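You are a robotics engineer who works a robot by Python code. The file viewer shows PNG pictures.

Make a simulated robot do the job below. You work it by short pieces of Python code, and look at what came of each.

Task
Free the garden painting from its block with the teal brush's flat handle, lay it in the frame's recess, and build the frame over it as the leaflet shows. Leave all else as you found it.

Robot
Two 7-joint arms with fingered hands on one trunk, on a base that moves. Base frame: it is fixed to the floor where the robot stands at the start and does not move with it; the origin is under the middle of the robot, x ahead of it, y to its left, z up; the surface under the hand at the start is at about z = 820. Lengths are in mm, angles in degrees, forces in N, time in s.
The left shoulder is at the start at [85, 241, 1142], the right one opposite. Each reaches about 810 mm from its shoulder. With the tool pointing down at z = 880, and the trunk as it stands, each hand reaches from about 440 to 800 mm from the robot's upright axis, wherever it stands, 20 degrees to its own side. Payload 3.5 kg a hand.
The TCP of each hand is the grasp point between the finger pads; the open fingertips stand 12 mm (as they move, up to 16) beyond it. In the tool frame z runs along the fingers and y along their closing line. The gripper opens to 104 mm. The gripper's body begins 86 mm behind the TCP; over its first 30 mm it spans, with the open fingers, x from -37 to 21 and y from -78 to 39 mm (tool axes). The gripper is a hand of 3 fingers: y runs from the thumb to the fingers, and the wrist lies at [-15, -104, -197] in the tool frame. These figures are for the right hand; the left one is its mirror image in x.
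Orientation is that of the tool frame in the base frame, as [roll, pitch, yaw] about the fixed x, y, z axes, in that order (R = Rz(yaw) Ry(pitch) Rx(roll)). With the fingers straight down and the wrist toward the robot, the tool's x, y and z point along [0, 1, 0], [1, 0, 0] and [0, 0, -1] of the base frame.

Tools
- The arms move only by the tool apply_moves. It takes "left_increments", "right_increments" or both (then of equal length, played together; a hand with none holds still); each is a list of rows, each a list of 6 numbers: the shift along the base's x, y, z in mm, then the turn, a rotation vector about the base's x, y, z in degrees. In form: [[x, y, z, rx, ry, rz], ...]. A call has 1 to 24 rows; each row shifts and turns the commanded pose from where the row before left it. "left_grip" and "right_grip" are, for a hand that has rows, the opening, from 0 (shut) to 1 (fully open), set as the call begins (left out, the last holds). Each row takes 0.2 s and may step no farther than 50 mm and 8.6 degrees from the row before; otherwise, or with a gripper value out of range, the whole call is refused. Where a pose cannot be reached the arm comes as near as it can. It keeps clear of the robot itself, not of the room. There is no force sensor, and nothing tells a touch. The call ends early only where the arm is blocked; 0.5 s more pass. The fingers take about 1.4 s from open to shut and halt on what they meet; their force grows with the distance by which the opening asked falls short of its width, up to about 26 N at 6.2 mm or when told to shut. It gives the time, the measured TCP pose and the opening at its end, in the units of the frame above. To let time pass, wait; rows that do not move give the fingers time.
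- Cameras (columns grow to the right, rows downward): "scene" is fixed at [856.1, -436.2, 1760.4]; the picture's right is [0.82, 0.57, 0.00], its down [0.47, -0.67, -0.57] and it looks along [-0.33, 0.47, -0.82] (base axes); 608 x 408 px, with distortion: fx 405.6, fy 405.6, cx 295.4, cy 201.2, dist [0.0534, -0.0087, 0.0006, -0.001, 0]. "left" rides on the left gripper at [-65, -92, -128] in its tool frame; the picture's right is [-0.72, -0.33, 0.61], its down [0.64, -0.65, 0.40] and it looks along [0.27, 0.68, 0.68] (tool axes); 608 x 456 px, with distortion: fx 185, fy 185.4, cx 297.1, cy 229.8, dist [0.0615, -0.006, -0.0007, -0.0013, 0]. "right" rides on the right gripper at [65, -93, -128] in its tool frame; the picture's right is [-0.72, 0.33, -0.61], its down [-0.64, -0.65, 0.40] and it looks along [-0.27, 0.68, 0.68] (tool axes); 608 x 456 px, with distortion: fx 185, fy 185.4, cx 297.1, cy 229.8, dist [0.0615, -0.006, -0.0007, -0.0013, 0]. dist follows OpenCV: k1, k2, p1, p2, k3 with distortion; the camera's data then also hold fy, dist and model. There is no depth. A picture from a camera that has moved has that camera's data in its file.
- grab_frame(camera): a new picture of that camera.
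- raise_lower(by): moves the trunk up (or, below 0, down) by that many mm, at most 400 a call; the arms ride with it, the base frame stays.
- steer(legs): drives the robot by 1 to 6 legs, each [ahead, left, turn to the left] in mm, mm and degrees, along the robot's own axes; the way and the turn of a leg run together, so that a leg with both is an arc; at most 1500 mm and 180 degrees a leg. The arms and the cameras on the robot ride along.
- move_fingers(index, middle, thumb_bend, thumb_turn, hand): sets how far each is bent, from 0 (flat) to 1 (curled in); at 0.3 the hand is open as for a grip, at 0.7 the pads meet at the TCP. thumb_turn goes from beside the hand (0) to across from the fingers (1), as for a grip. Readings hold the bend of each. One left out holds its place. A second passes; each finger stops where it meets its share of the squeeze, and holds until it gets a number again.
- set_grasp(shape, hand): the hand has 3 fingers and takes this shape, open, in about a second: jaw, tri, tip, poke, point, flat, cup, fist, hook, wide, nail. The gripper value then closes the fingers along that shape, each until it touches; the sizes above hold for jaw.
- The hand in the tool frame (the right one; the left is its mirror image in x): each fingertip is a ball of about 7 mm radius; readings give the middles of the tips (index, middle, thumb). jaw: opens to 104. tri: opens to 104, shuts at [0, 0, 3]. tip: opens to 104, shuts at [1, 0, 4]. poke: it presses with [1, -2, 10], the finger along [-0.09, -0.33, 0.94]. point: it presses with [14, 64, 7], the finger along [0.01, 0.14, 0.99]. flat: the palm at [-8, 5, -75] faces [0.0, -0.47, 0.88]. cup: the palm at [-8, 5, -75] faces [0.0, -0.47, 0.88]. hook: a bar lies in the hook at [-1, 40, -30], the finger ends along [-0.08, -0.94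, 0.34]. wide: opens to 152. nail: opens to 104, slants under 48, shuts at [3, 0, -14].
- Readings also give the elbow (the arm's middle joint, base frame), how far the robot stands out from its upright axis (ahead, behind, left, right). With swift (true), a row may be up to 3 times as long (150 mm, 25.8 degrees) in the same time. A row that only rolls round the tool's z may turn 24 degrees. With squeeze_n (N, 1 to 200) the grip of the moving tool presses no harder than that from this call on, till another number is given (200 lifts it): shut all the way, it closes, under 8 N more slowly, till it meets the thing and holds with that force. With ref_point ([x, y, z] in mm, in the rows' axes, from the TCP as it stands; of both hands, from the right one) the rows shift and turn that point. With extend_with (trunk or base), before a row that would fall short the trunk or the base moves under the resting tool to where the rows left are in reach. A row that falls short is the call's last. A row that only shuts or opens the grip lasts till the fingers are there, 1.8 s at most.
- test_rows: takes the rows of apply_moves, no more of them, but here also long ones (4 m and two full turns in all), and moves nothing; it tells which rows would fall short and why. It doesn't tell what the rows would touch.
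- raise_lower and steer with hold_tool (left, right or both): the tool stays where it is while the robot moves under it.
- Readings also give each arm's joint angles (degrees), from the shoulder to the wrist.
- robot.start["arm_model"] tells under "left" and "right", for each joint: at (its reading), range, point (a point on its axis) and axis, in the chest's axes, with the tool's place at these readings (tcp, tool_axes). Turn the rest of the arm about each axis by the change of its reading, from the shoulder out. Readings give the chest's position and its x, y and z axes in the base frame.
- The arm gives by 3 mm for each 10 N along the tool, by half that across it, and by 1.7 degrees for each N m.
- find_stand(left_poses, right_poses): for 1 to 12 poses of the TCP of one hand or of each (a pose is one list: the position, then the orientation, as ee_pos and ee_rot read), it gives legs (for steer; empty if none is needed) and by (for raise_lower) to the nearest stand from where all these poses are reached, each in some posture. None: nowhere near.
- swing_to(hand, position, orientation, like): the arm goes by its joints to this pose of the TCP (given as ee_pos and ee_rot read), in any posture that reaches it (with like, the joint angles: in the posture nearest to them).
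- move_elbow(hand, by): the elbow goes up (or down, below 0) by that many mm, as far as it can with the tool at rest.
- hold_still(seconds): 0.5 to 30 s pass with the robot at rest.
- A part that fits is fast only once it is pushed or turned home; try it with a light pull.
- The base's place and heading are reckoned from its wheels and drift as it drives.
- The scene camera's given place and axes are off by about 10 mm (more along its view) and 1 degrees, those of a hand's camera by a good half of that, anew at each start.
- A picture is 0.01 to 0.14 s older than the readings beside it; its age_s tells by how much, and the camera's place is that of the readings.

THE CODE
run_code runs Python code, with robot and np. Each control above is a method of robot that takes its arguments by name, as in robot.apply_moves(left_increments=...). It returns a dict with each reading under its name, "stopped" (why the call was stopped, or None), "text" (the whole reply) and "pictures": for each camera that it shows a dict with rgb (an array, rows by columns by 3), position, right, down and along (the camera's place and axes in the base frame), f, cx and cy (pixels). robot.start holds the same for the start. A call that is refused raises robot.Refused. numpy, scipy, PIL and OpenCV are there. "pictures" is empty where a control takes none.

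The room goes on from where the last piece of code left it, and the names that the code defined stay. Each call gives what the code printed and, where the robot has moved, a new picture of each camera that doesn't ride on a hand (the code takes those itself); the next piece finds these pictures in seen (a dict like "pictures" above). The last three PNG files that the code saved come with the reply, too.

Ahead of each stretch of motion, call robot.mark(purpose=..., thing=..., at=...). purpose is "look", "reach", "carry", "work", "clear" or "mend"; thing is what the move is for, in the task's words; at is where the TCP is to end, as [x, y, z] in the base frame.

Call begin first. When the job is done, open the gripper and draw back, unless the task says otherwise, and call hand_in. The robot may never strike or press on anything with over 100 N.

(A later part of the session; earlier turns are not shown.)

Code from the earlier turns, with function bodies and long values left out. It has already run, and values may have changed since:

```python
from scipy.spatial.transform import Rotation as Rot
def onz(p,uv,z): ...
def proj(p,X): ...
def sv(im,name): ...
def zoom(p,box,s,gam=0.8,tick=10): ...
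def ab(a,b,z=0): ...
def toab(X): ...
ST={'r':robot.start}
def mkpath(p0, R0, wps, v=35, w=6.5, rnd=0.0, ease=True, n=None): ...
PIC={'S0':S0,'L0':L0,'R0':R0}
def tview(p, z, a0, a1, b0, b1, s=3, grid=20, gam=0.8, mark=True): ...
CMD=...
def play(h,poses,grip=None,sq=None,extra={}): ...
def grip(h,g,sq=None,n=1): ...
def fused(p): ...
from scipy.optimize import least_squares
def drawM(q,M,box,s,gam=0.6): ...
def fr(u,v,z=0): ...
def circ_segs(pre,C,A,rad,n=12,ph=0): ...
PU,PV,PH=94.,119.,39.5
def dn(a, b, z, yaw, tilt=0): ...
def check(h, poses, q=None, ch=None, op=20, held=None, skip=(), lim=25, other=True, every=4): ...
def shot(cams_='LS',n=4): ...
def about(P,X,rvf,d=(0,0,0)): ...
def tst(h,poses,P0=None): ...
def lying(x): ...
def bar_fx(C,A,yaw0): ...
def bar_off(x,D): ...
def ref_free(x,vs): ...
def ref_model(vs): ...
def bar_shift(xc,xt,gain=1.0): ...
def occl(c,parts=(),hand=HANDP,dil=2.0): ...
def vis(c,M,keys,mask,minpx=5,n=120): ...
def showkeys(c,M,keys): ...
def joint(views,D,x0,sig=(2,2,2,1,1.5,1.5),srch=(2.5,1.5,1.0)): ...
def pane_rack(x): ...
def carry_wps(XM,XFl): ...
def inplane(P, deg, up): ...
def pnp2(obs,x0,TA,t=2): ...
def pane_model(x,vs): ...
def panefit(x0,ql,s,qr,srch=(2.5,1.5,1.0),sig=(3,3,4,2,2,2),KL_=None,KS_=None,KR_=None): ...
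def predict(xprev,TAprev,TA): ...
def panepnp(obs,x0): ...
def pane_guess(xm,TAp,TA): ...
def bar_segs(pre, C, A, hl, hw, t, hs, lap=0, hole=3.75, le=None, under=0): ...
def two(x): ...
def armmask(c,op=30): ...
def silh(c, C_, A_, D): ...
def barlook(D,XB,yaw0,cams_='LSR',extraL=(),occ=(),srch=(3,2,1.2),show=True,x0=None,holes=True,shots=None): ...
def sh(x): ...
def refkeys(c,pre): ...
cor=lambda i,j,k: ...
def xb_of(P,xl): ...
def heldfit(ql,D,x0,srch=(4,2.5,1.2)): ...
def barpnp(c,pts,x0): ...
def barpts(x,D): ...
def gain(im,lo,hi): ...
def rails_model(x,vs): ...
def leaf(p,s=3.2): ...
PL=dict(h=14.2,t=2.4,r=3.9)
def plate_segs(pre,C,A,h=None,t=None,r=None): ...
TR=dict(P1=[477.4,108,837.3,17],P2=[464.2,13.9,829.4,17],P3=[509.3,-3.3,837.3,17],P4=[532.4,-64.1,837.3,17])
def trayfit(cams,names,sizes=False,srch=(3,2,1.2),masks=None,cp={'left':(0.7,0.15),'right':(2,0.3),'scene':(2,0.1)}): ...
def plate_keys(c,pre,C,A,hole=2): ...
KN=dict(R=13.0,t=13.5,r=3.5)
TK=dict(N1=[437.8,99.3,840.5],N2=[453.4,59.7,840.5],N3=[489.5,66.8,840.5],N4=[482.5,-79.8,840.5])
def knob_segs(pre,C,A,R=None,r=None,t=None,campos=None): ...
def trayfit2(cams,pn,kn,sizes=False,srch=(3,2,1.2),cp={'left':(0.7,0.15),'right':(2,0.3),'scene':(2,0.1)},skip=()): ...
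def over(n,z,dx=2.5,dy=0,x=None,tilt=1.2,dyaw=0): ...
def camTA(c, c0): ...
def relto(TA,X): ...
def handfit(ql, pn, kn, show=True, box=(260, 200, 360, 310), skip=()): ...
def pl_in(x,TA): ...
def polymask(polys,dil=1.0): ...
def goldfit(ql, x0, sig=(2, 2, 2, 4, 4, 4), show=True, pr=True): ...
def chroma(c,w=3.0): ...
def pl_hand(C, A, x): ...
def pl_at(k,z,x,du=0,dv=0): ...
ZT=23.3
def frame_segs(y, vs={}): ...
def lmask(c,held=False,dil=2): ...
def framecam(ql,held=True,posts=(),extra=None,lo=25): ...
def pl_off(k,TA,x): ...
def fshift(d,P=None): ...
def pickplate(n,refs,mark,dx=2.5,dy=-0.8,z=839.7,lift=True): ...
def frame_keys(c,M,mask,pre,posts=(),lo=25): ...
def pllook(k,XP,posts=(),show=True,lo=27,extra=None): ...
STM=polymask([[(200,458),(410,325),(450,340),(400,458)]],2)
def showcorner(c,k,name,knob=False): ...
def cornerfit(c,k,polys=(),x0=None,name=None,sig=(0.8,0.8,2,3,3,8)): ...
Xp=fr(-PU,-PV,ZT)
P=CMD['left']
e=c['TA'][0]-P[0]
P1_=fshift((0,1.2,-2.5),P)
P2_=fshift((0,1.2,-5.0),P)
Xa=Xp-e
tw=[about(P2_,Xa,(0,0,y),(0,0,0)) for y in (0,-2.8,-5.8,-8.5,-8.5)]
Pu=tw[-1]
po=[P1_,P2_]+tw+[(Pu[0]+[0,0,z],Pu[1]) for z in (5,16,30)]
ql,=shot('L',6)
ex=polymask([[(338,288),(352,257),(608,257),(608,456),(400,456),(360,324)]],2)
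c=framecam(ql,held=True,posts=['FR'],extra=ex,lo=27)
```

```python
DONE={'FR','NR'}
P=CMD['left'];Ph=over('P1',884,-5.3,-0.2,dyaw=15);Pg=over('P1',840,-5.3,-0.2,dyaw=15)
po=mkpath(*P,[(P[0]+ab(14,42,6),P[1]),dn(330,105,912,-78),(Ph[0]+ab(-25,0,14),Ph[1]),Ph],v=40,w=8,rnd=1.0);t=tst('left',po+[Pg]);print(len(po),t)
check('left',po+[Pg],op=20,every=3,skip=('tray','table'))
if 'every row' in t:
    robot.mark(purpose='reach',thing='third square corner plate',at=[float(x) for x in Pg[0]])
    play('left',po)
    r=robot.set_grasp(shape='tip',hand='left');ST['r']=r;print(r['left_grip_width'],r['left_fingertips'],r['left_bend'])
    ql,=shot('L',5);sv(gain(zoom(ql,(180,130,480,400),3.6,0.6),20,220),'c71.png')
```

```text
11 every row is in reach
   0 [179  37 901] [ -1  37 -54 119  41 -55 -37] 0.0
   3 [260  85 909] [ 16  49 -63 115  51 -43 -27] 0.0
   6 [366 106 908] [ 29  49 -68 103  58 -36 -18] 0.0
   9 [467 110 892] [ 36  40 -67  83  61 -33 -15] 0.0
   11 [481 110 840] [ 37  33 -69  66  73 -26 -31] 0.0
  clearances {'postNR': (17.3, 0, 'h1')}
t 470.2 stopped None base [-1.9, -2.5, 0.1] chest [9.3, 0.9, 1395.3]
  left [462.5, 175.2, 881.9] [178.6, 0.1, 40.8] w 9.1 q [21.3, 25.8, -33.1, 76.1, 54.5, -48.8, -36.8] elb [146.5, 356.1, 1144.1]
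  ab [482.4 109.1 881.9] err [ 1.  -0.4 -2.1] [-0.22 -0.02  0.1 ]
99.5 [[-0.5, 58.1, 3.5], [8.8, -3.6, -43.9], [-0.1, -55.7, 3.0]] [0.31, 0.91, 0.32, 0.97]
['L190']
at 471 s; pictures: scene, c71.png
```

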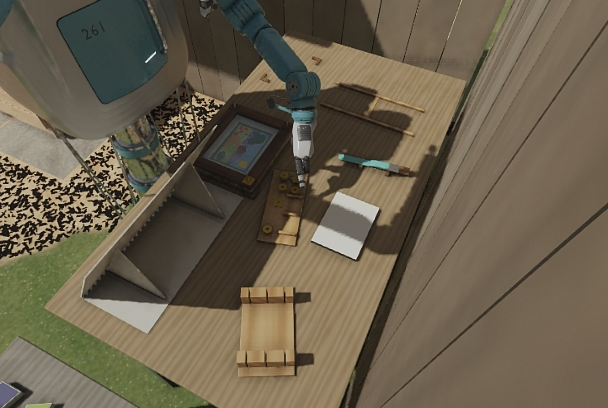

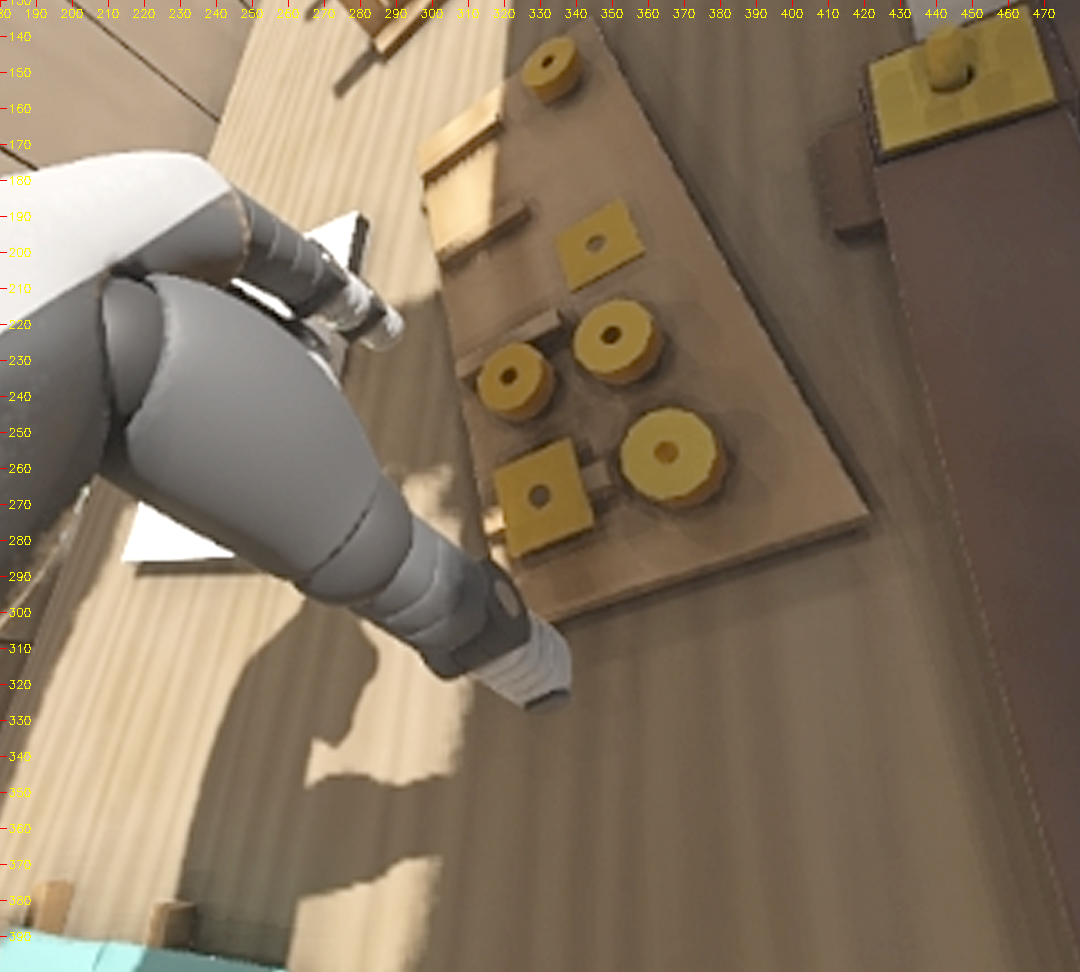

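```python
TA,c_=handfit(ql,['P1','P2'],['N1','N2','N3','N4'],show=False)
po=mkpath(*CMD['left'],[over('P1',856,-4.8,-0.2,dyaw=15)],v=6);print(len(po));play('left',po,grip=0.32,sq=12)
ql,=shot('L',5);TA,c_=handfit(ql,['P1','P2'],['N1','N2','N3','N4'],box=(255,180,375,310));print(ST['r']['left_fingertips'])
def gaps(TA,n='P1'):
    C,A=lying(TR[n]);o={}
    for nm,t in zip(('index','middle','thumb'),ST['r']['left_fingertips']):
        X=TA[0]+TA[1]@np.array(t);d=A.T@(X-C);o[nm]=dict(plate=np.round(d,1).tolist(),knobs={k:round(float(np.linalg.norm((X-ab(*v))[:2])-KN['R']),1) for k,v in TK.items() if np.linalg.norm((X-ab(*v))[:2])<36})
    return o
print(gaps(TA))
```

```text
hand [483.  110.4 882.4] - cmd [ 1.6  0.8 -1.7]
7
t 473.1 stopped None base [-1.9, -2.5, 0.1] chest [9.4, 0.9, 1395.3]
  left [461.9, 175.5, 856.9] [178.7, 0.0, 40.7] w 32.7 q [21.4, 23.8, -33.8, 70.0, 56.2, -45.1, -41.5] elb [148.9, 346.0, 1138.5]
  ab [481.8 109.5 856.9] err [0.8 0.2 0.9] [-0.08 -0.05 -0.  ]
['L191']
hand [481.8 110.3 856.6] - cmd [0.8 1.  0.6]
[[-1.5, 19.6, 3.1], [8.6, -3.7, -47.7], [-0.5, -23.1, 2.1]]
{'index': {'plate': [9.5, -17.6, 17.1], 'knobs': {'N3': 14.5}}, 'middle': {'plate': [12.9, 8.6, 67.4], 'knobs': {}}, 'thumb': {'plate': [-0.7, 23.9, 17.2], 'knobs': {}}}
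at 473 s; pictures: scene, L191.png
```

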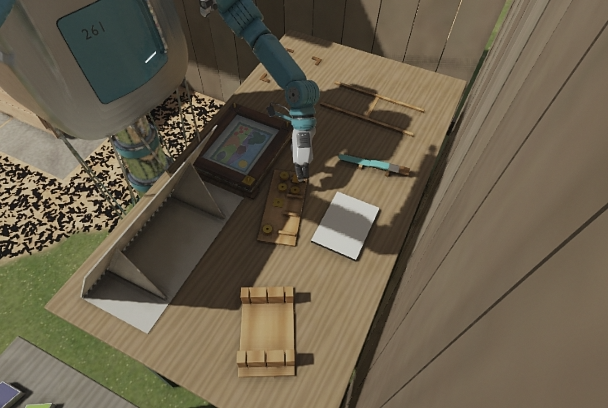

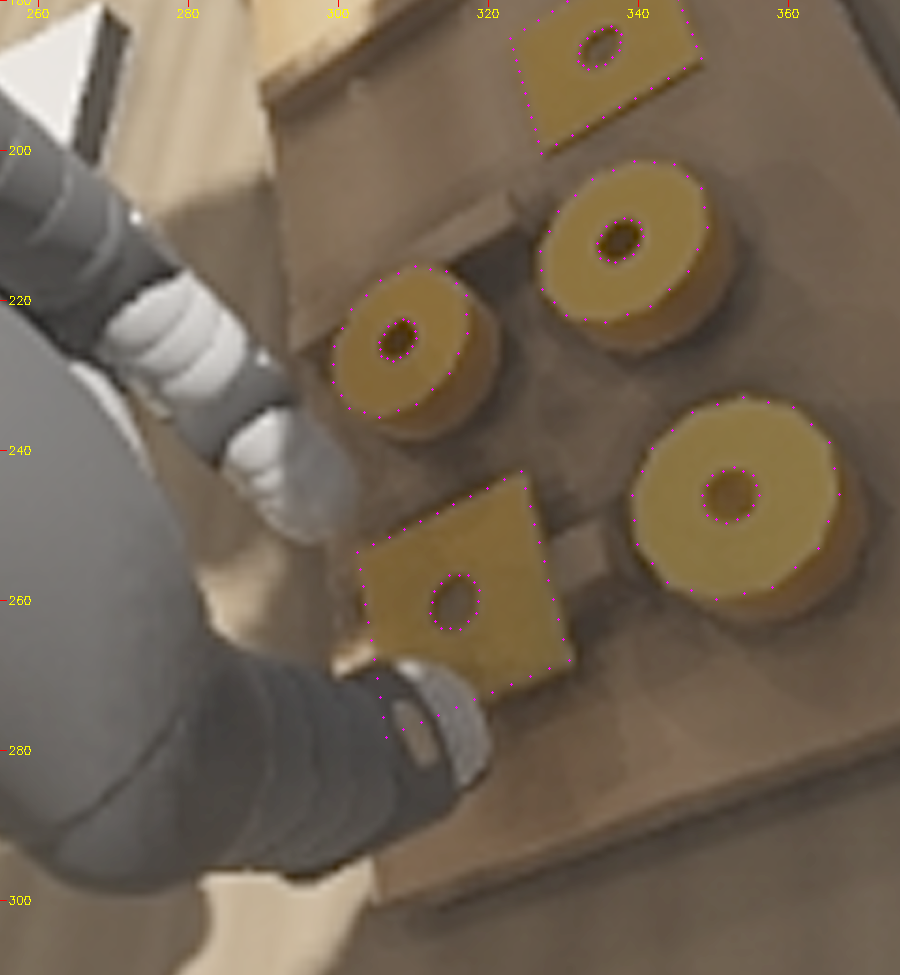

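```python
ims=[]
for n in ('L170','L172','L191'):
    q=fused(PIC[n]);T,A=q['TA'];tp=PIC[n]['tips'];M={}
    for i in (0,2):
        X=T+A@np.array(tp[i]);d=np.array(q['position'])-X;d/=np.linalg.norm(d);e1=np.cross(d,[0,0,1]);e1/=np.linalg.norm(e1);M.update(circ_segs('b%d'%i,X,np.c_[e1,np.cross(d,e1),d],7,16))
    ims.append(gain(drawM(q,M,(280,222,328,296),11,0.6),20,220));print(n,tp,ST['r']['left_bend'])
sv(np.hstack(ims),'c72.png')
```

```text
L170 [[-5.6, 26.2, 4.3], [10.4, 27.0, 3.8], [-0.3, -28.3, 3.0]] [0.61, 0.94, 0.57, 1.0]
L172 [[-6.4, 16.5, 4.2], [10.5, 18.1, 4.1], [-0.1, -21.9, 2.7]] [0.61, 0.94, 0.57, 1.0]
L191 [[-1.5, 19.6, 3.1], [8.6, -3.7, -47.7], [-0.5, -23.1, 2.1]] [0.61, 0.94, 0.57, 1.0]
at 473 s; pictures: c72.png
```

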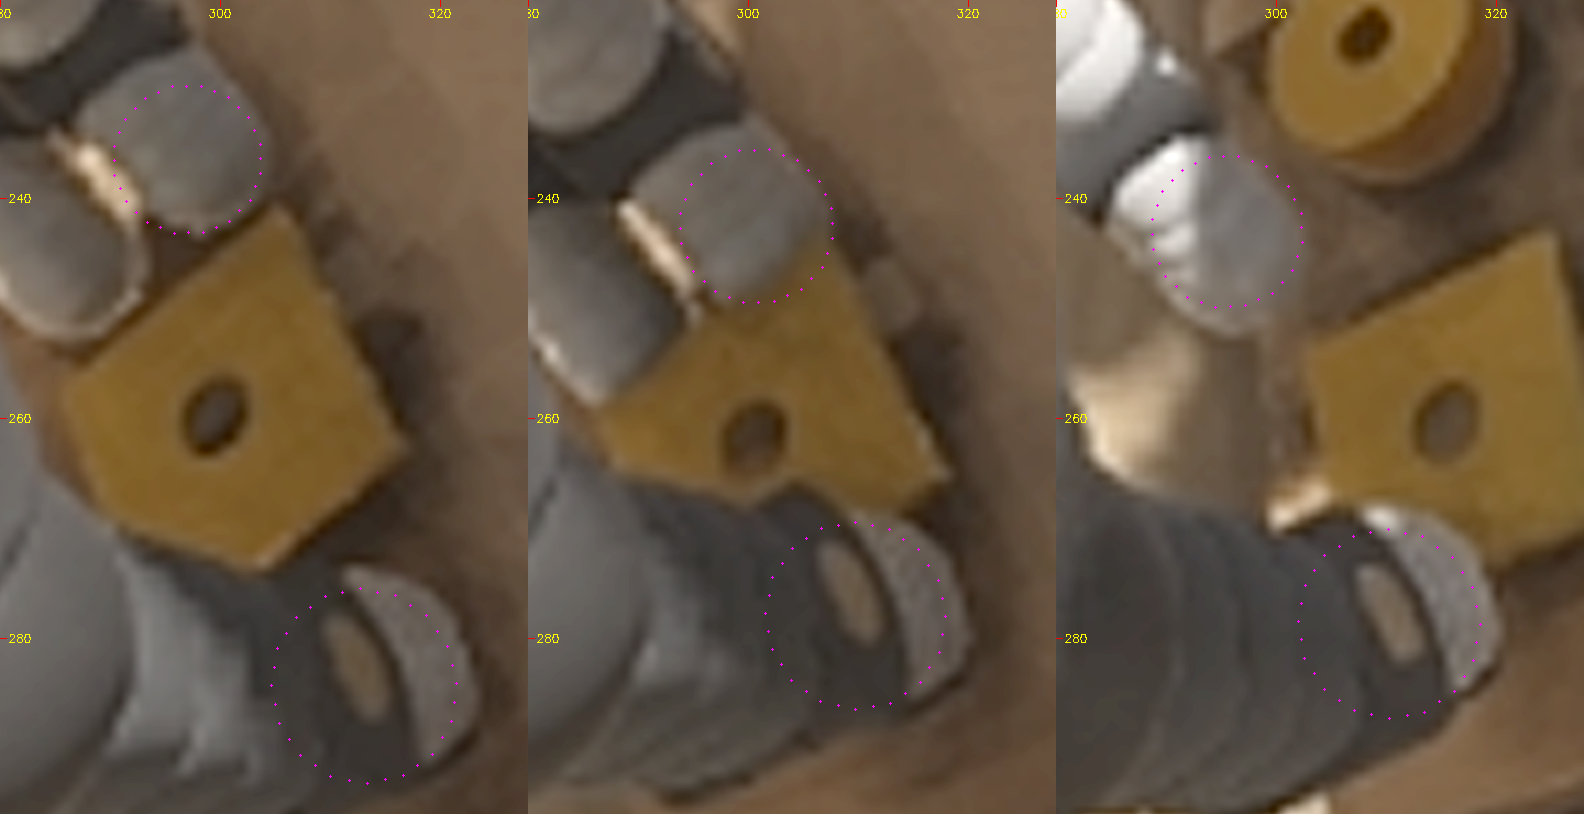

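```python
P=CMD['left'];Pn=(P[0]+P[1][:,1]*1.8+[0,0,-2.5],P[1])
play('left',[Pn,Pn,Pn],grip=0.395)
ql,=shot('L',5);TA,c_=handfit(ql,['P1','P2'],['N1','N2','N3','N4'],show=False);print(ST['r']['left_fingertips'],gaps(TA))
def tipsdraw(q,tp,box=(280,212,336,296),s=10,idx=(0,2),M0={}):
    T,A=q['TA'];M=dict(M0)
    for i in idx:
        X=T+A@np.array(tp[i]);d=np.array(q['position'])-X;d/=np.linalg.norm(d);e1=np.cross(d,[0,0,1]);e1/=np.linalg.norm(e1);M.update(circ_segs('b%d'%i,X,np.c_[e1,np.cross(d,e1),d],7,16))
    return gain(drawM(q,M,box,s,0.6),20,220)
sv(tipsdraw(ql,ST['r']['left_fingertips']),'c73.png')
```

```text
t 473.8 stopped None base [-1.9, -2.5, 0.1] chest [9.4, 0.9, 1395.3]
  left [463.4, 174.5, 853.2] [178.7, 0.1, 40.7] w 41.3 q [21.7, 23.3, -33.9, 68.9, 56.4, -44.6, -42.2] elb [147.4, 345.7, 1134.7]
  ab [483.2 108.3 853.2] err [ 1.2  0.5 -0.3] [-0.14  0.03 -0.  ]
['L192']
hand [482.5 109.  853.2] - cmd [ 0.6  1.2 -0.4]
[[0.6, 26.8, 4.0], [9.1, -4.9, -47.4], [-0.3, -27.8, 2.9]] {'index': {'plate': [13.7, -25.5, 13.0], 'knobs': {'N3': 9.9}}, 'middle': {'plate': [13.3, 8.4, 63.7], 'knobs': {}}, 'thumb': {'plate': [-1.5, 27.0, 12.9], 'knobs': {}}}
at 474 s; pictures: scene, c73.png
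```

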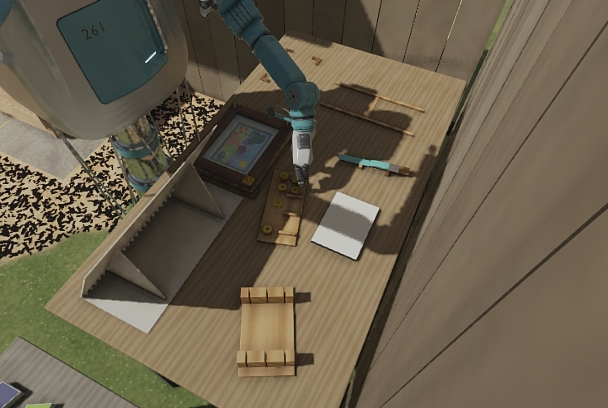

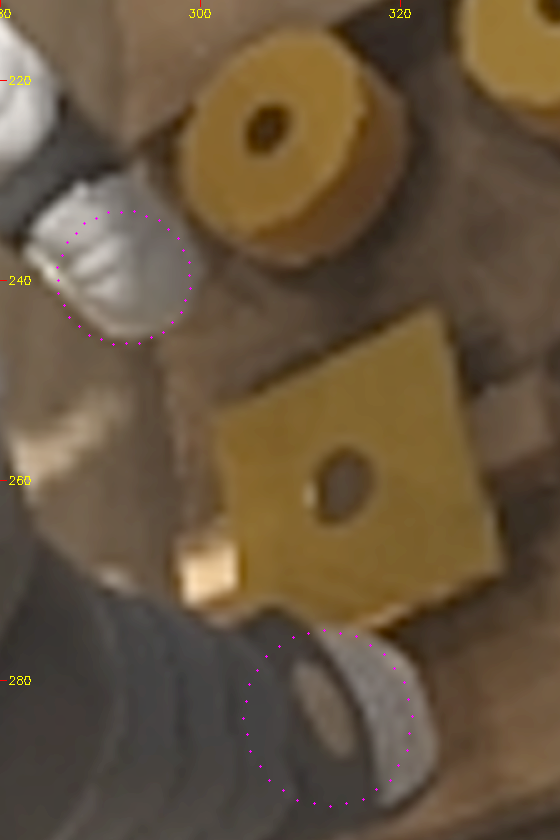

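```python
P=CMD['left'];Pn=(P[0]-P[1][:,1]*1.8,P[1]);dz=840.2-P[0][2]
play('left',[(Pn[0]+[0,0,dz*f],P[1]) for f in (0.1,0.4,0.75,1.0)])
ql,=shot('L',5);TA,c_=handfit(ql,['P2'],['N1','N2','N4'],show=False);print(ST['r']['left_fingertips'],gaps(TA));d=relto(TA,ab(*TR['P1'][:3]));print('plate in tool',np.round(d,1))
M={**plate_segs('p',*lying(TR['P1'])),**knob_segs('k',ab(*TK['N3']),np.eye(3))};c_['TA']=TA
sv(tipsdraw(c_,ST['r']['left_fingertips'],(270,205,340,296),10,M0={k:v for k,v in M.items() if k[1] not in 'Bb'}),'c74.png')
```

```text
t 475.0 stopped None base [-1.9, -2.5, 0.1] chest [9.3, 0.9, 1395.3]
  left [461.6, 176.2, 839.1] [178.6, 0.0, 40.7] w 41.4 q [21.8, 22.2, -34.1, 65.5, 57.8, -42.7, -45.1] elb [155.6, 338.1, 1135.1]
  ab [481.6 110.2 839.1] err [ 0.6  1.  -1.1] [-0.17 -0.11 -0.  ]
['L193']
hand [480.9 109.3 839.7] - cmd [-0.1  0.  -0.4]
[[0.6, 26.8, 4.0], [9.1, -4.9, -47.4], [-0.3, -28.6, 3.6]] {'index': {'plate': [12.3, -24.7, -0.4], 'knobs': {'N3': 9.7}}, 'middle': {'plate': [11.9, 9.2, 50.2], 'knobs': {}}, 'thumb': {'plate': [-3.1, 28.5, -1.3], 'knobs': {}}}
plate in tool [-4.8 -0.2  2.9]
at 475 s; pictures: scene, c74.png
```

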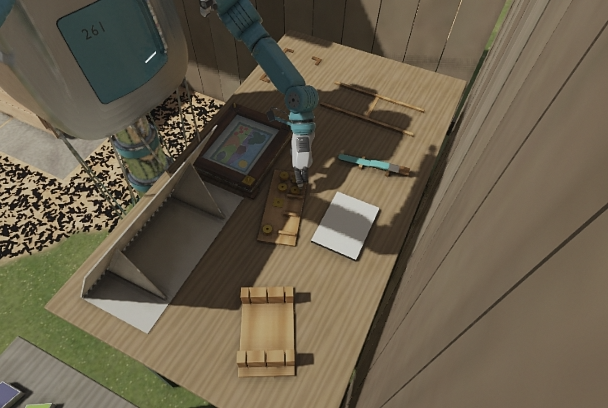

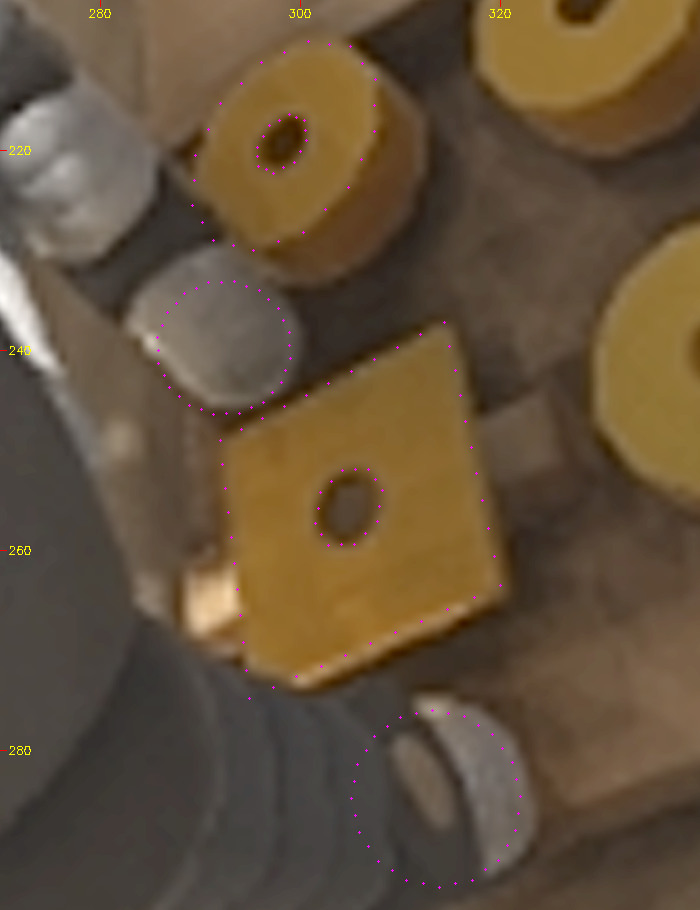

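```python
P=CMD['left'];Pn=(P[0]+P[1][:,1]*1.5-P[1][:,0]*0.4,P[1])
play('left',[Pn]*6,grip=0.0,sq=7);print(ST['r']['left_fingertips'])
ql,=shot('L',6);TA,c_=handfit(ql,['P2'],['N1','N2','N4'],show=False);d=relto(TA,ab(*TR['P1'][:3]));print('plate was at',np.round(d,1))
sv(tipsdraw(ql,ST['r']['left_fingertips'],(270,215,340,296),11),'c75.png')
```

```text
t 476.7 stopped None base [-1.9, -2.5, 0.1] chest [9.3, 0.7, 1395.3]
  left [462.2, 173.7, 840.8] [178.4, 0.0, 40.8] w 17.2 q [22.0, 21.9, -34.1, 65.4, 57.7, -42.8, -45.0] elb [150.2, 335.3, 1138.4]
  ab [481.9 107.7 840.8] err [ 0.4 -0.1  0.6] [-0.34 -0.22  0.1 ]
[[-1.0, 9.6, 4.4], [9.1, -4.9, -47.4], [-0.3, -28.6, 3.6]]
['L194']
hand [481.4 108.7 840.9] - cmd [-0.1  0.9  0.7]
plate was at [-4.8 -1.   4.1]
at 477 s; pictures: scene, c75.png
```

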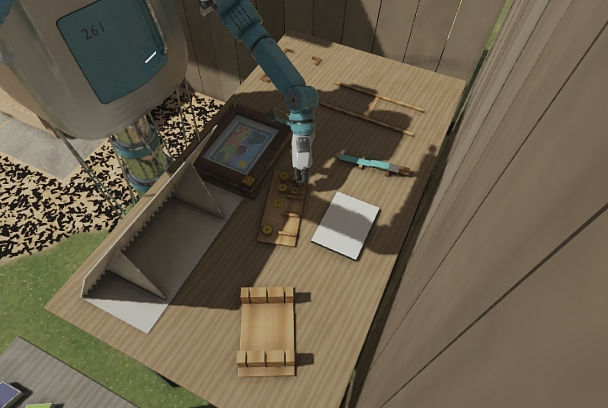

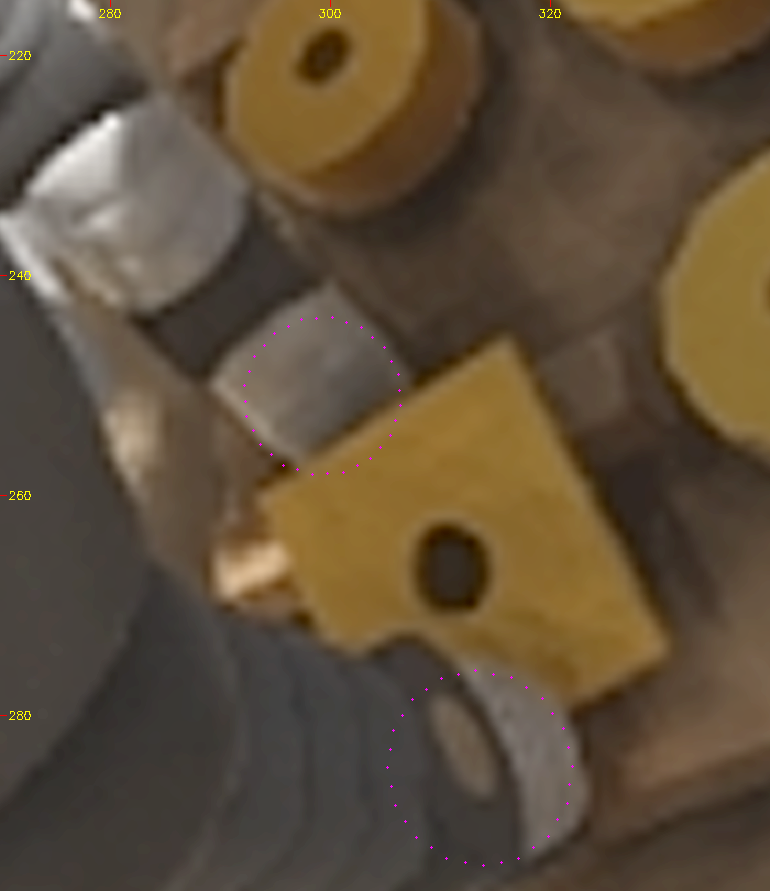

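```python
def plpnp(c,pts,x0,sg=(5,5,3,15,15,15)):
    def res(x):
        C_,A_=pl_in(x,c['TA']);return np.r_[np.concatenate([proj(c,[C_+A_@np.array(p,float)])[0]-np.array(uv) for p,uv in pts])/0.4,(x-x0)/np.array(sg)]
    so=least_squares(res,np.array(x0,float));print('pnp',np.round(so.x,1).tolist(),np.round(so.fun[:-6]*0.4,1).tolist(),'sd',np.round(np.sqrt(np.diag(np.linalg.inv(so.jac.T@so.jac))),1));return so.x
h_=PL['h']
xi=plpnp(ql,[((-h_,-h_,0),(316.3,245.3)),((-h_,h_,0),(330.8,273.6)),((h_,-h_,0),(293.4,260.2)),((0,0,0),(311,266.6))],[-5,-10,4,0,0,0])
GK=[('pTL',0.04,0.3),('pTF',0.04,0.35),('pTR',0.05,0.4),('pTR',0.85,0.96)]
xa=goldfit(ql,xi,sig=(2,2,2,8,8,5),show=False)
sv(tipsdraw(ql,ST['r']['left_fingertips'],(280,235,340,296),14,M0={k:v for k,v in plate_segs('p',*pl_in(xa,ql['TA'])).items() if k[1]!='B'}),'c76.png')
```

```text
pnp [-4.7, -12.3, 5.0, -16.1, -1.9, 7.9] [0.1, -0.1, 0.0, 0.0, 0.0, 0.1, -0.1, -0.1] sd [0.7 1.3 1.9 2.9 2.4 0.9]
x [-4.38, -12.07, 5.6, -18.95, -4.58, 8.93]
sd [0.54, 0.88, 1.33, 2.77, 1.83, 1.01]
    left [-0.0, -0.0, 0.0, -0.0, -0.0, -0.0] [-0.08, -0.02, 0.18, -0.01, -0.01, 0.02, -0.07, -0.0, 0.11, -0.02, 0.18, -0.01, -0.01, 0.02, -0.07, -0.0, 0.11, 0.11, -0.08, 0.13, -0.04]
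at 477 s; pictures: c76.png
```

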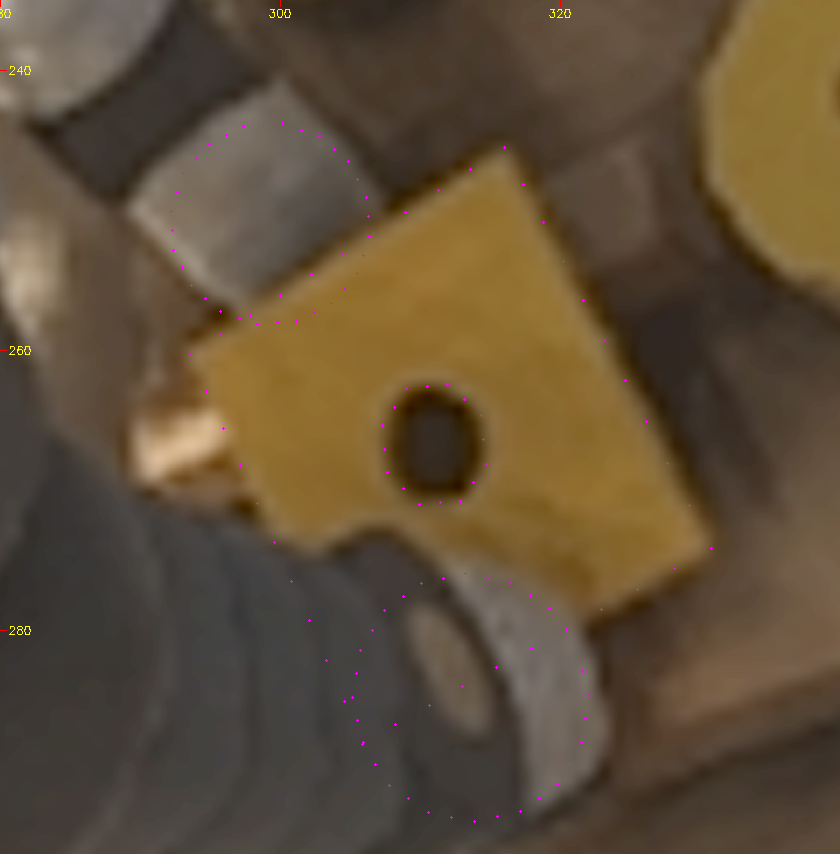

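```python
robot.mark(purpose='mend',thing='third square corner plate (slid off its ridge)',at=[float(x) for x in CMD['left'][0]+[0,0,18]])
P=CMD['left'];play('left',[(P[0]+[0,0,z],P[1]) for z in (0.8,3,10,18)],grip=0.42,sq=12);print(ST['r']['left_fingertips'])
ql,=shot('L',8);TA,c_=handfit(ql,['P2'],['N1','N2','N3','N4'],show=False);c_['TA']=TA
sv(gain(zoom(c_,(285,225,375,315),12,0.6),20,200),'c77.png')
sv(np.hstack([gain(tview(c_,z,440,515,60,145,s=8,grid=10,gam=0.7),30,220) for z in (827,834.5)]),'c78.png')
```

```text
t 479.5 stopped None base [-1.9, -2.5, 0.1] chest [9.5, 0.9, 1395.3]
  left [462.8, 173.1, 855.6] [178.7, 0.1, 40.8] w 44.8 q [21.5, 23.5, -33.9, 69.9, 55.8, -45.1, -41.2] elb [151.1, 344.2, 1137.7]
  ab [482.4 107.  855.6] err [ 0.9 -0.8 -2.6] [-0.14  0.03  0.1 ]
[[0.0, 28.9, 3.9], [9.1, -4.9, -47.4], [0.1, -29.8, 3.1]]
['L195']
hand [480.9 109.7 856.2] - cmd [-0.6  1.9 -2. ]
at 479 s; pictures: scene, c77.png, c78.png
```

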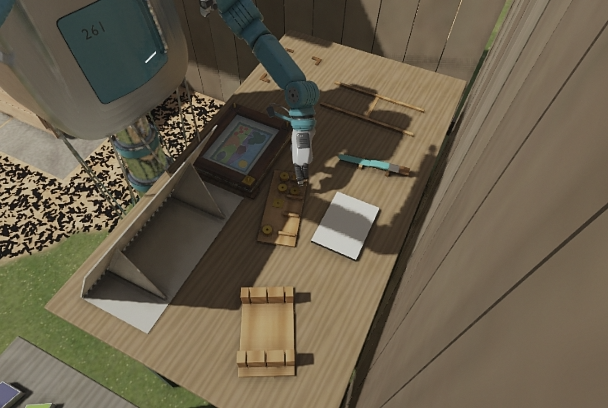

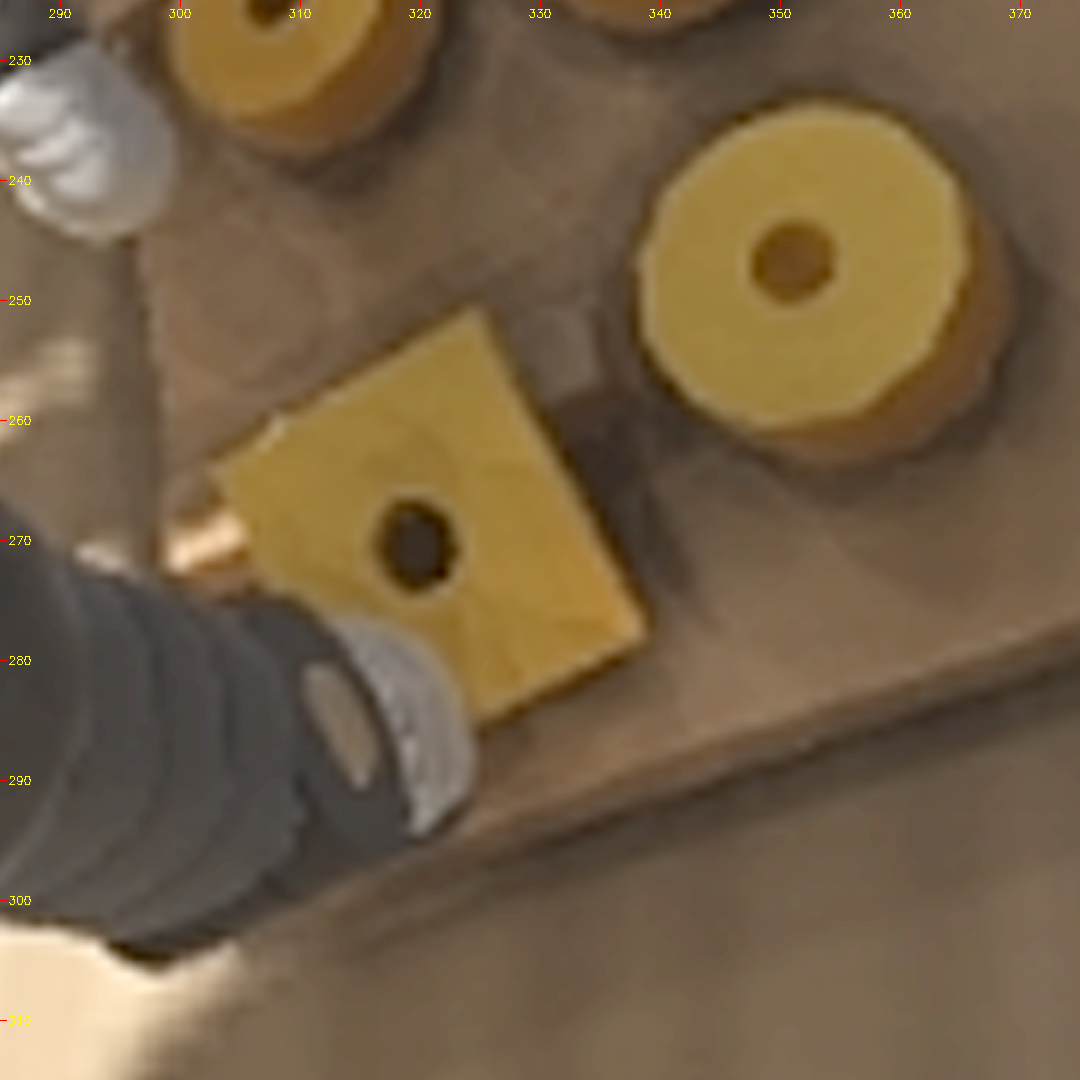

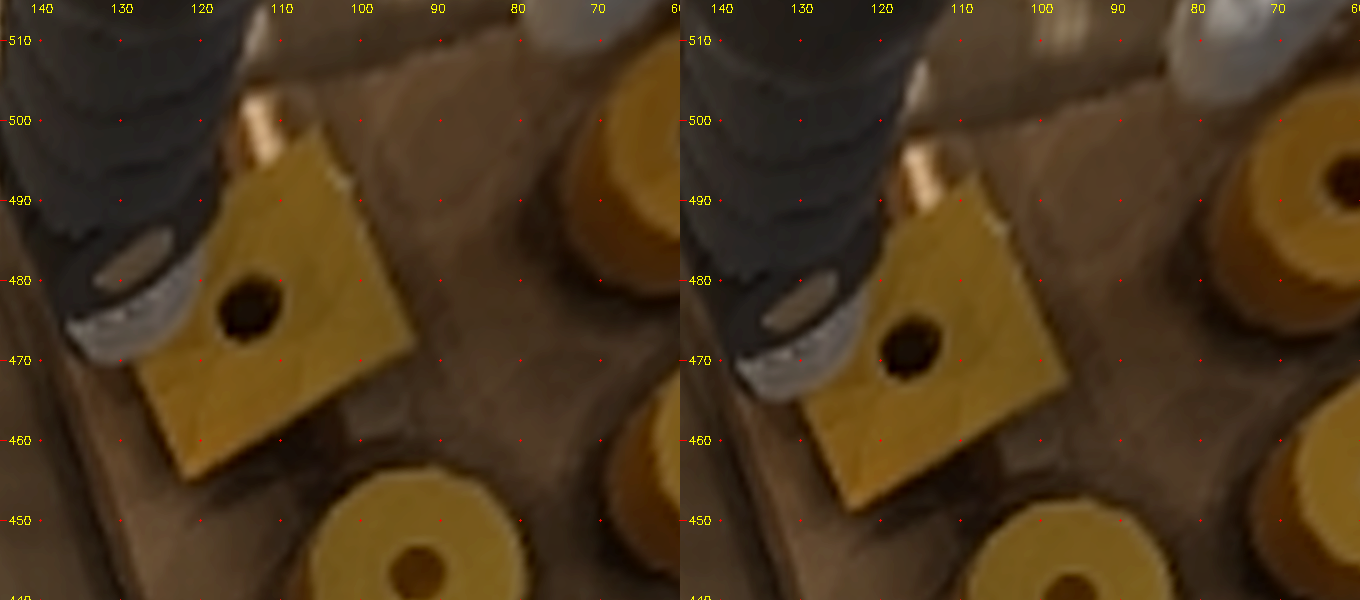

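```python
q194=fused(PIC['L194']);_,c194=handfit(q194,['P2'],['N1','N2','N3','N4'],show=False)
O1,A1=lying([476.8,106.9,827,17.7]);rc=lambda X:(np.array(X)-O1)@A1
def wpose(x): return O1+A1@np.array(x[:3]),A1@Rot.from_rotvec(np.radians(x[3:6])).as_matrix()
def wpnp(obs,x0):
    def res(x):
        C_,A_=wpose(x);return np.r_[np.concatenate([proj(c,[C_+A_@np.array(p,float)])[0]-np.array(uv) for c,p,uv in obs])/0.4,(x-x0)/np.array([5,5,2,10,10,10])]
    so=least_squares(res,np.array(x0,float));print('pnp',np.round(so.x,1).tolist(),np.round(so.fun[:-6]*0.4,1).tolist(),'sd',np.round(np.sqrt(np.diag(np.linalg.inv(so.jac.T@so.jac))),1));return so.x
o195=[(c_,(-h_,-h_,0),(324.6,250.2)),(c_,(-h_,h_,0),(339.2,277.6)),(c_,(h_,-h_,0),(302.4,264.4)),(c_,(0,0,0),(319.6,270.3))]
o194=[(c194,(-h_,-h_,0),(316.3,245.3)),(c194,(-h_,h_,0),(330.8,273.6)),(c194,(h_,-h_,0),(293.4,260.2)),(c194,(0,0,0),(311,266.6))]
xw=wpnp(o195,[-3,10,8,-19,0,8]);wpnp(o194,[-3,10,8,-19,0,8]);wpnp(o194+o195,[-3,10,8,-19,0,8])
C_,A_=wpose(xw);print('corners',[np.round(rc(C_+A_@np.array([i*h_,j*h_,0])),1).tolist() for i in (-1,1) for j in (-1,1)])
print('tray end',np.round(rc(onz(c_,[(323,294.5),(350,285.5),(375,276.8)],827)),1))
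q191=fused(PIC['L191']);_,c191=handfit(q191,['P1','P2'],['N1','N2','N3','N4'],show=False)
q193=fused(PIC['L193']);_,c193=handfit(q193,['P1','P2'],['N1','N2','N4'],show=False)
sv(np.hstack([gain(zoom(c193,(280,228,340,288),11,0.6),20,170),gain(zoom(c194,(280,228,340,288),11,0.6),20,170)]),'c79.png')
print('ridge end',np.round(rc(onz(c193,[(324.5,243.5),(326.5,250.5)],834.5)),1),np.round(rc(onz(c_,[(333,250.5),(335,257.3)],834.5)),1))
```

```text
hand [481.3 108.8 841. ] - cmd [ -0.2   1.  -17.1]
pnp [-2.9, 11.1, 8.7, -20.0, -0.6, 7.2] [-0.0, 0.2, -0.0, -0.2, 0.0, -0.1, 0.1, 0.1] sd [0.8 0.8 1.6 3.5 2.6 1. ]
pnp [-2.4, 10.5, 8.0, -19.0, -0.6, 7.1] [-0.0, 0.0, 0.1, 0.0, 0.0, 0.0, -0.1, -0.1] sd [0.9 0.9 1.5 2.9 2.2 0.9]
pnp [-2.9, 11.0, 8.7, -19.1, -0.4, 7.2] [-0.0, -0.0, 0.2, 0.2, -0.0, 0.2, -0.1, 0.0, 0.0, 0.1, -0.2, -0.3, 0.1, -0.2, 0.0, 0.0] sd [0.7 0.7 1.3 2.3 1.7 0.7]
corners [[-15.0, -3.5, 13.6], [-18.3, 22.3, 4.1], [12.5, -0.1, 13.3], [9.2, 25.7, 3.8]]
tray end [[  3.3  30.2   0. ]
 [-24.3  30.6   0. ]
 [-46.6  30.4   0. ]]
hand [481.8 110.3 856.6] - cmd [ 0.3  2.5 -1.6]
hand [480.9 109.4 839.9] - cmd [ -0.6   1.6 -18.3]
ridge end [[-21.3  -4.    7.5]
 [-21.5   3.5   7.5]] [[-20.7  -3.2   7.5]
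 [-20.9   4.3   7.5]]
at 479 s; pictures: c79.png
```

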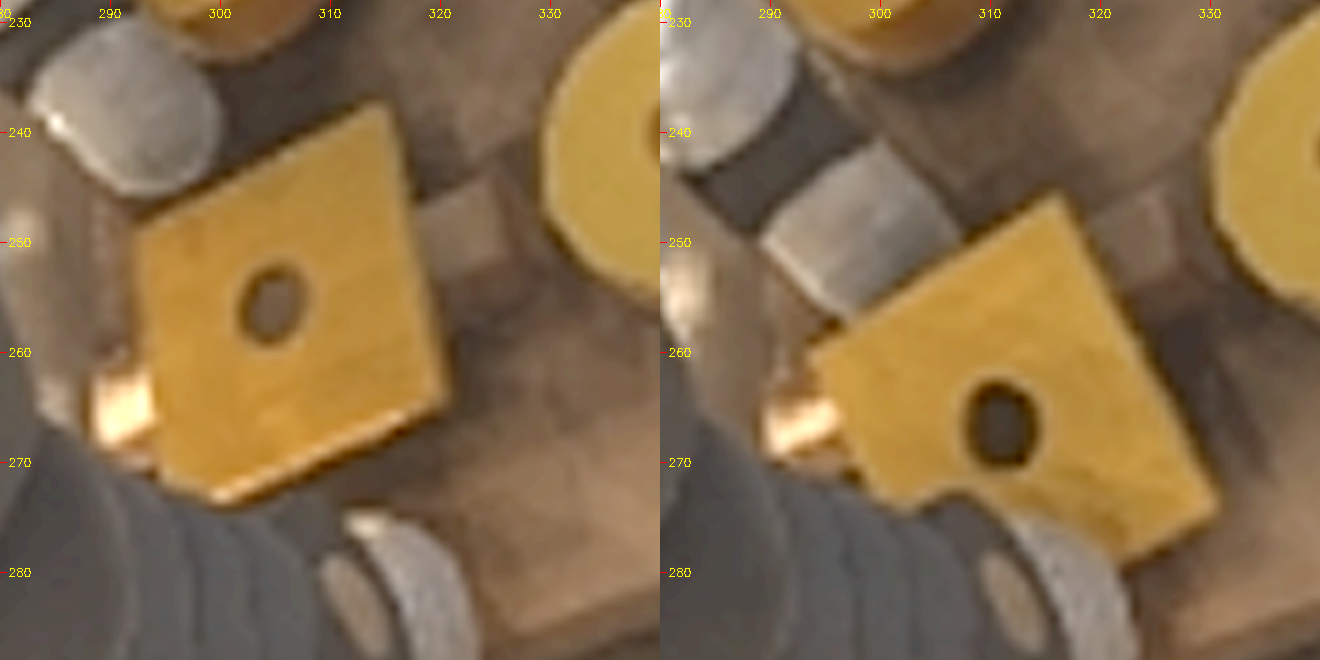

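```python
ti=np.array([-0.5,28.9,3.9]);P=CMD['left'];R=P[1]
X=O1+A1@np.array([-1.5,-0.8,0]);T=X-R@ti;T[2]=846.6;e=np.array([0.0,1.0,0]);T=T-ab(0.3,0.7,0)
print(np.round(toab(T),1),np.round(toab(P[0]),1))
po=mkpath(*P,[(np.r_[T[:2],856.5],R),(np.r_[T[:2],853],R)],v=10,rnd=0.3)+[(np.r_[T[:2],850],R),(np.r_[T[:2],848],R),(T,R)];print(len(po),tst('left',po))
robot.mark(purpose='mend',thing='third square corner plate (back onto its ridge)',at=[float(x) for x in T])
play('left',po)
def look1(x0,name=None):
    ql,=shot('L',6);TA,c=handfit(ql,['P2'],['N1','N2','N3','N4'],show=False);c['TA']=TA;tp=ST['r']['left_fingertips']
    print('index',np.round(rc(TA[0]+TA[1]@np.array(tp[0])),1),'thumb',np.round(rc(TA[0]+TA[1]@np.array(tp[2])),1))
    M={k:v for k,v in plate_segs('p',*wpose(x0)).items() if k[1]!='B'};u=proj(c,[wpose(x0)[0]])[0];b=(int(u[0])-30,int(u[1])-30,int(u[0])+30,int(u[1])+30)
    sv(np.hstack([tipsdraw(c,tp,b,11,M0=M),gain(zoom(c,b,11,0.6),20,220)]),ql['name']+'.png');return c
c=look1([-2.9,11.3,9.8,0,0,7])
```

```text
[460.1 129.6 846.6] [481.5 107.8 858.2]
8 every row is in reach
t 481.5 stopped None base [-1.9, -2.5, 0.1] chest [8.8, 0.3, 1395.7]
  left [437.3, 192.5, 849.2] [178.2, 0.2, 40.8] w 44.3 q [17.0, 27.0, -32.8, 73.9, 58.2, -43.5, -42.8] elb [123.3, 362.1, 1137.2]
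  ab [459.8 129.8 849.2] err [-0.2  0.1  2.6] [-0.61 -0.16  0.1 ]
['L196']
hand [459.8 131.  848.9] - cmd [-0.3  1.4  2.3]
index [-1.7  1.2 19.3] thumb [-16.7  56.8  17.9]
at 482 s; pictures: scene, L196.png
```

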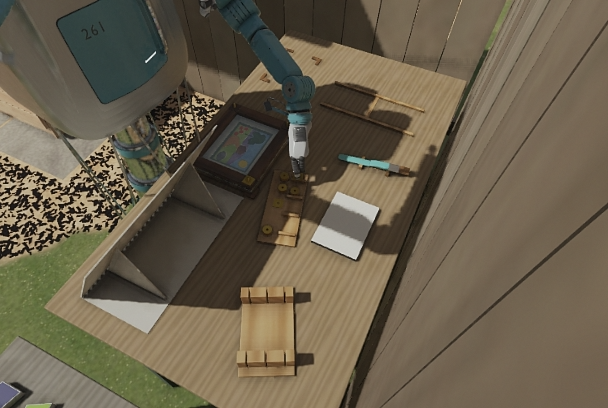

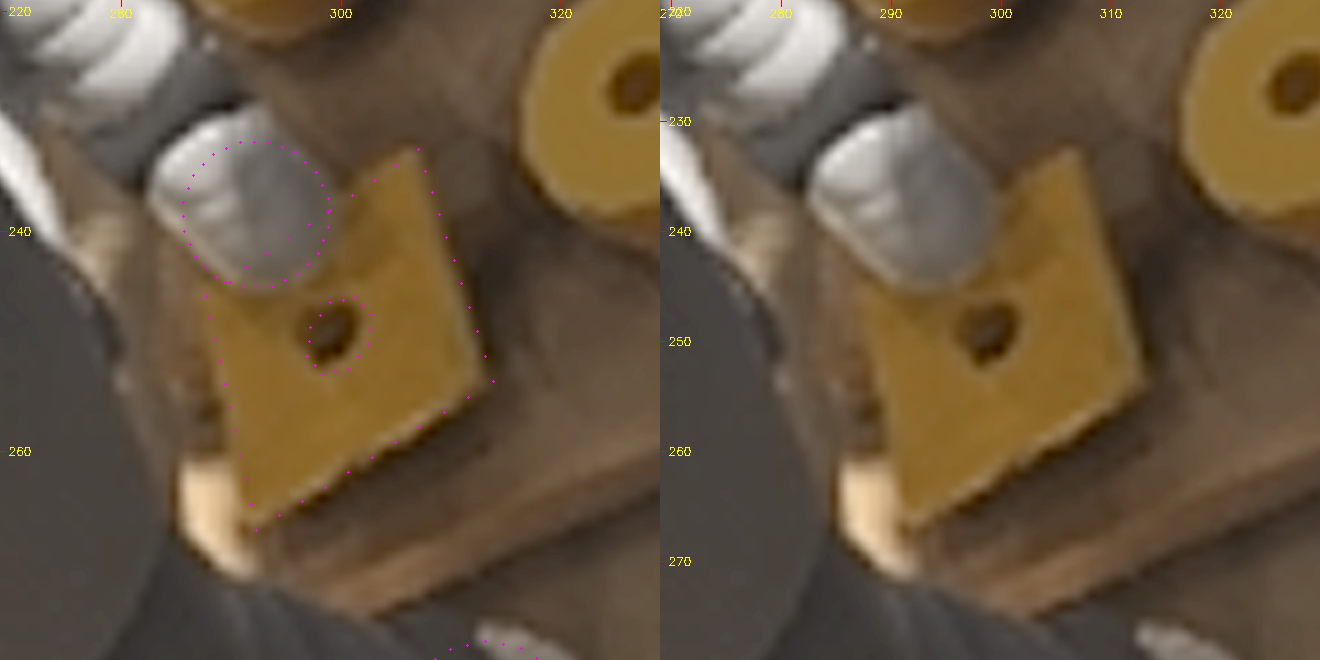

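```python
P=CMD['left'];rs=lambda d,P:(P[0]+A1@np.array(d,float),P[1])
play('left',[rs(d,P) for d in [(0,-1,0.9),(0.3,-4,1.0),(0.6,-7.5,1.0),(0.8,-10.8,1.1)]])
c=look1([-2.0,0.3,9.8,0,0,7])
```

```text
t 482.8 stopped None base [-1.9, -2.5, 0.1] chest [8.8, 0.1, 1395.4]
  left [441.3, 183.3, 846.4] [178.7, 0.0, 40.8] w 44.9 q [18.0, 25.6, -33.5, 72.7, 56.5, -43.7, -41.7] elb [129.7, 355.8, 1135.8]
  ab [462.5 120.1 846.4] err [-1.6  0.5 -1.3] [-0.08 -0.05  0.1 ]
['L197']
hand [463.  122.1 846.8] - cmd [-1.2  2.5 -0.9]
index [-0.7 -9.6 15.4] thumb [-16.3  47.4  16.1]
at 483 s; pictures: scene, L197.png
```

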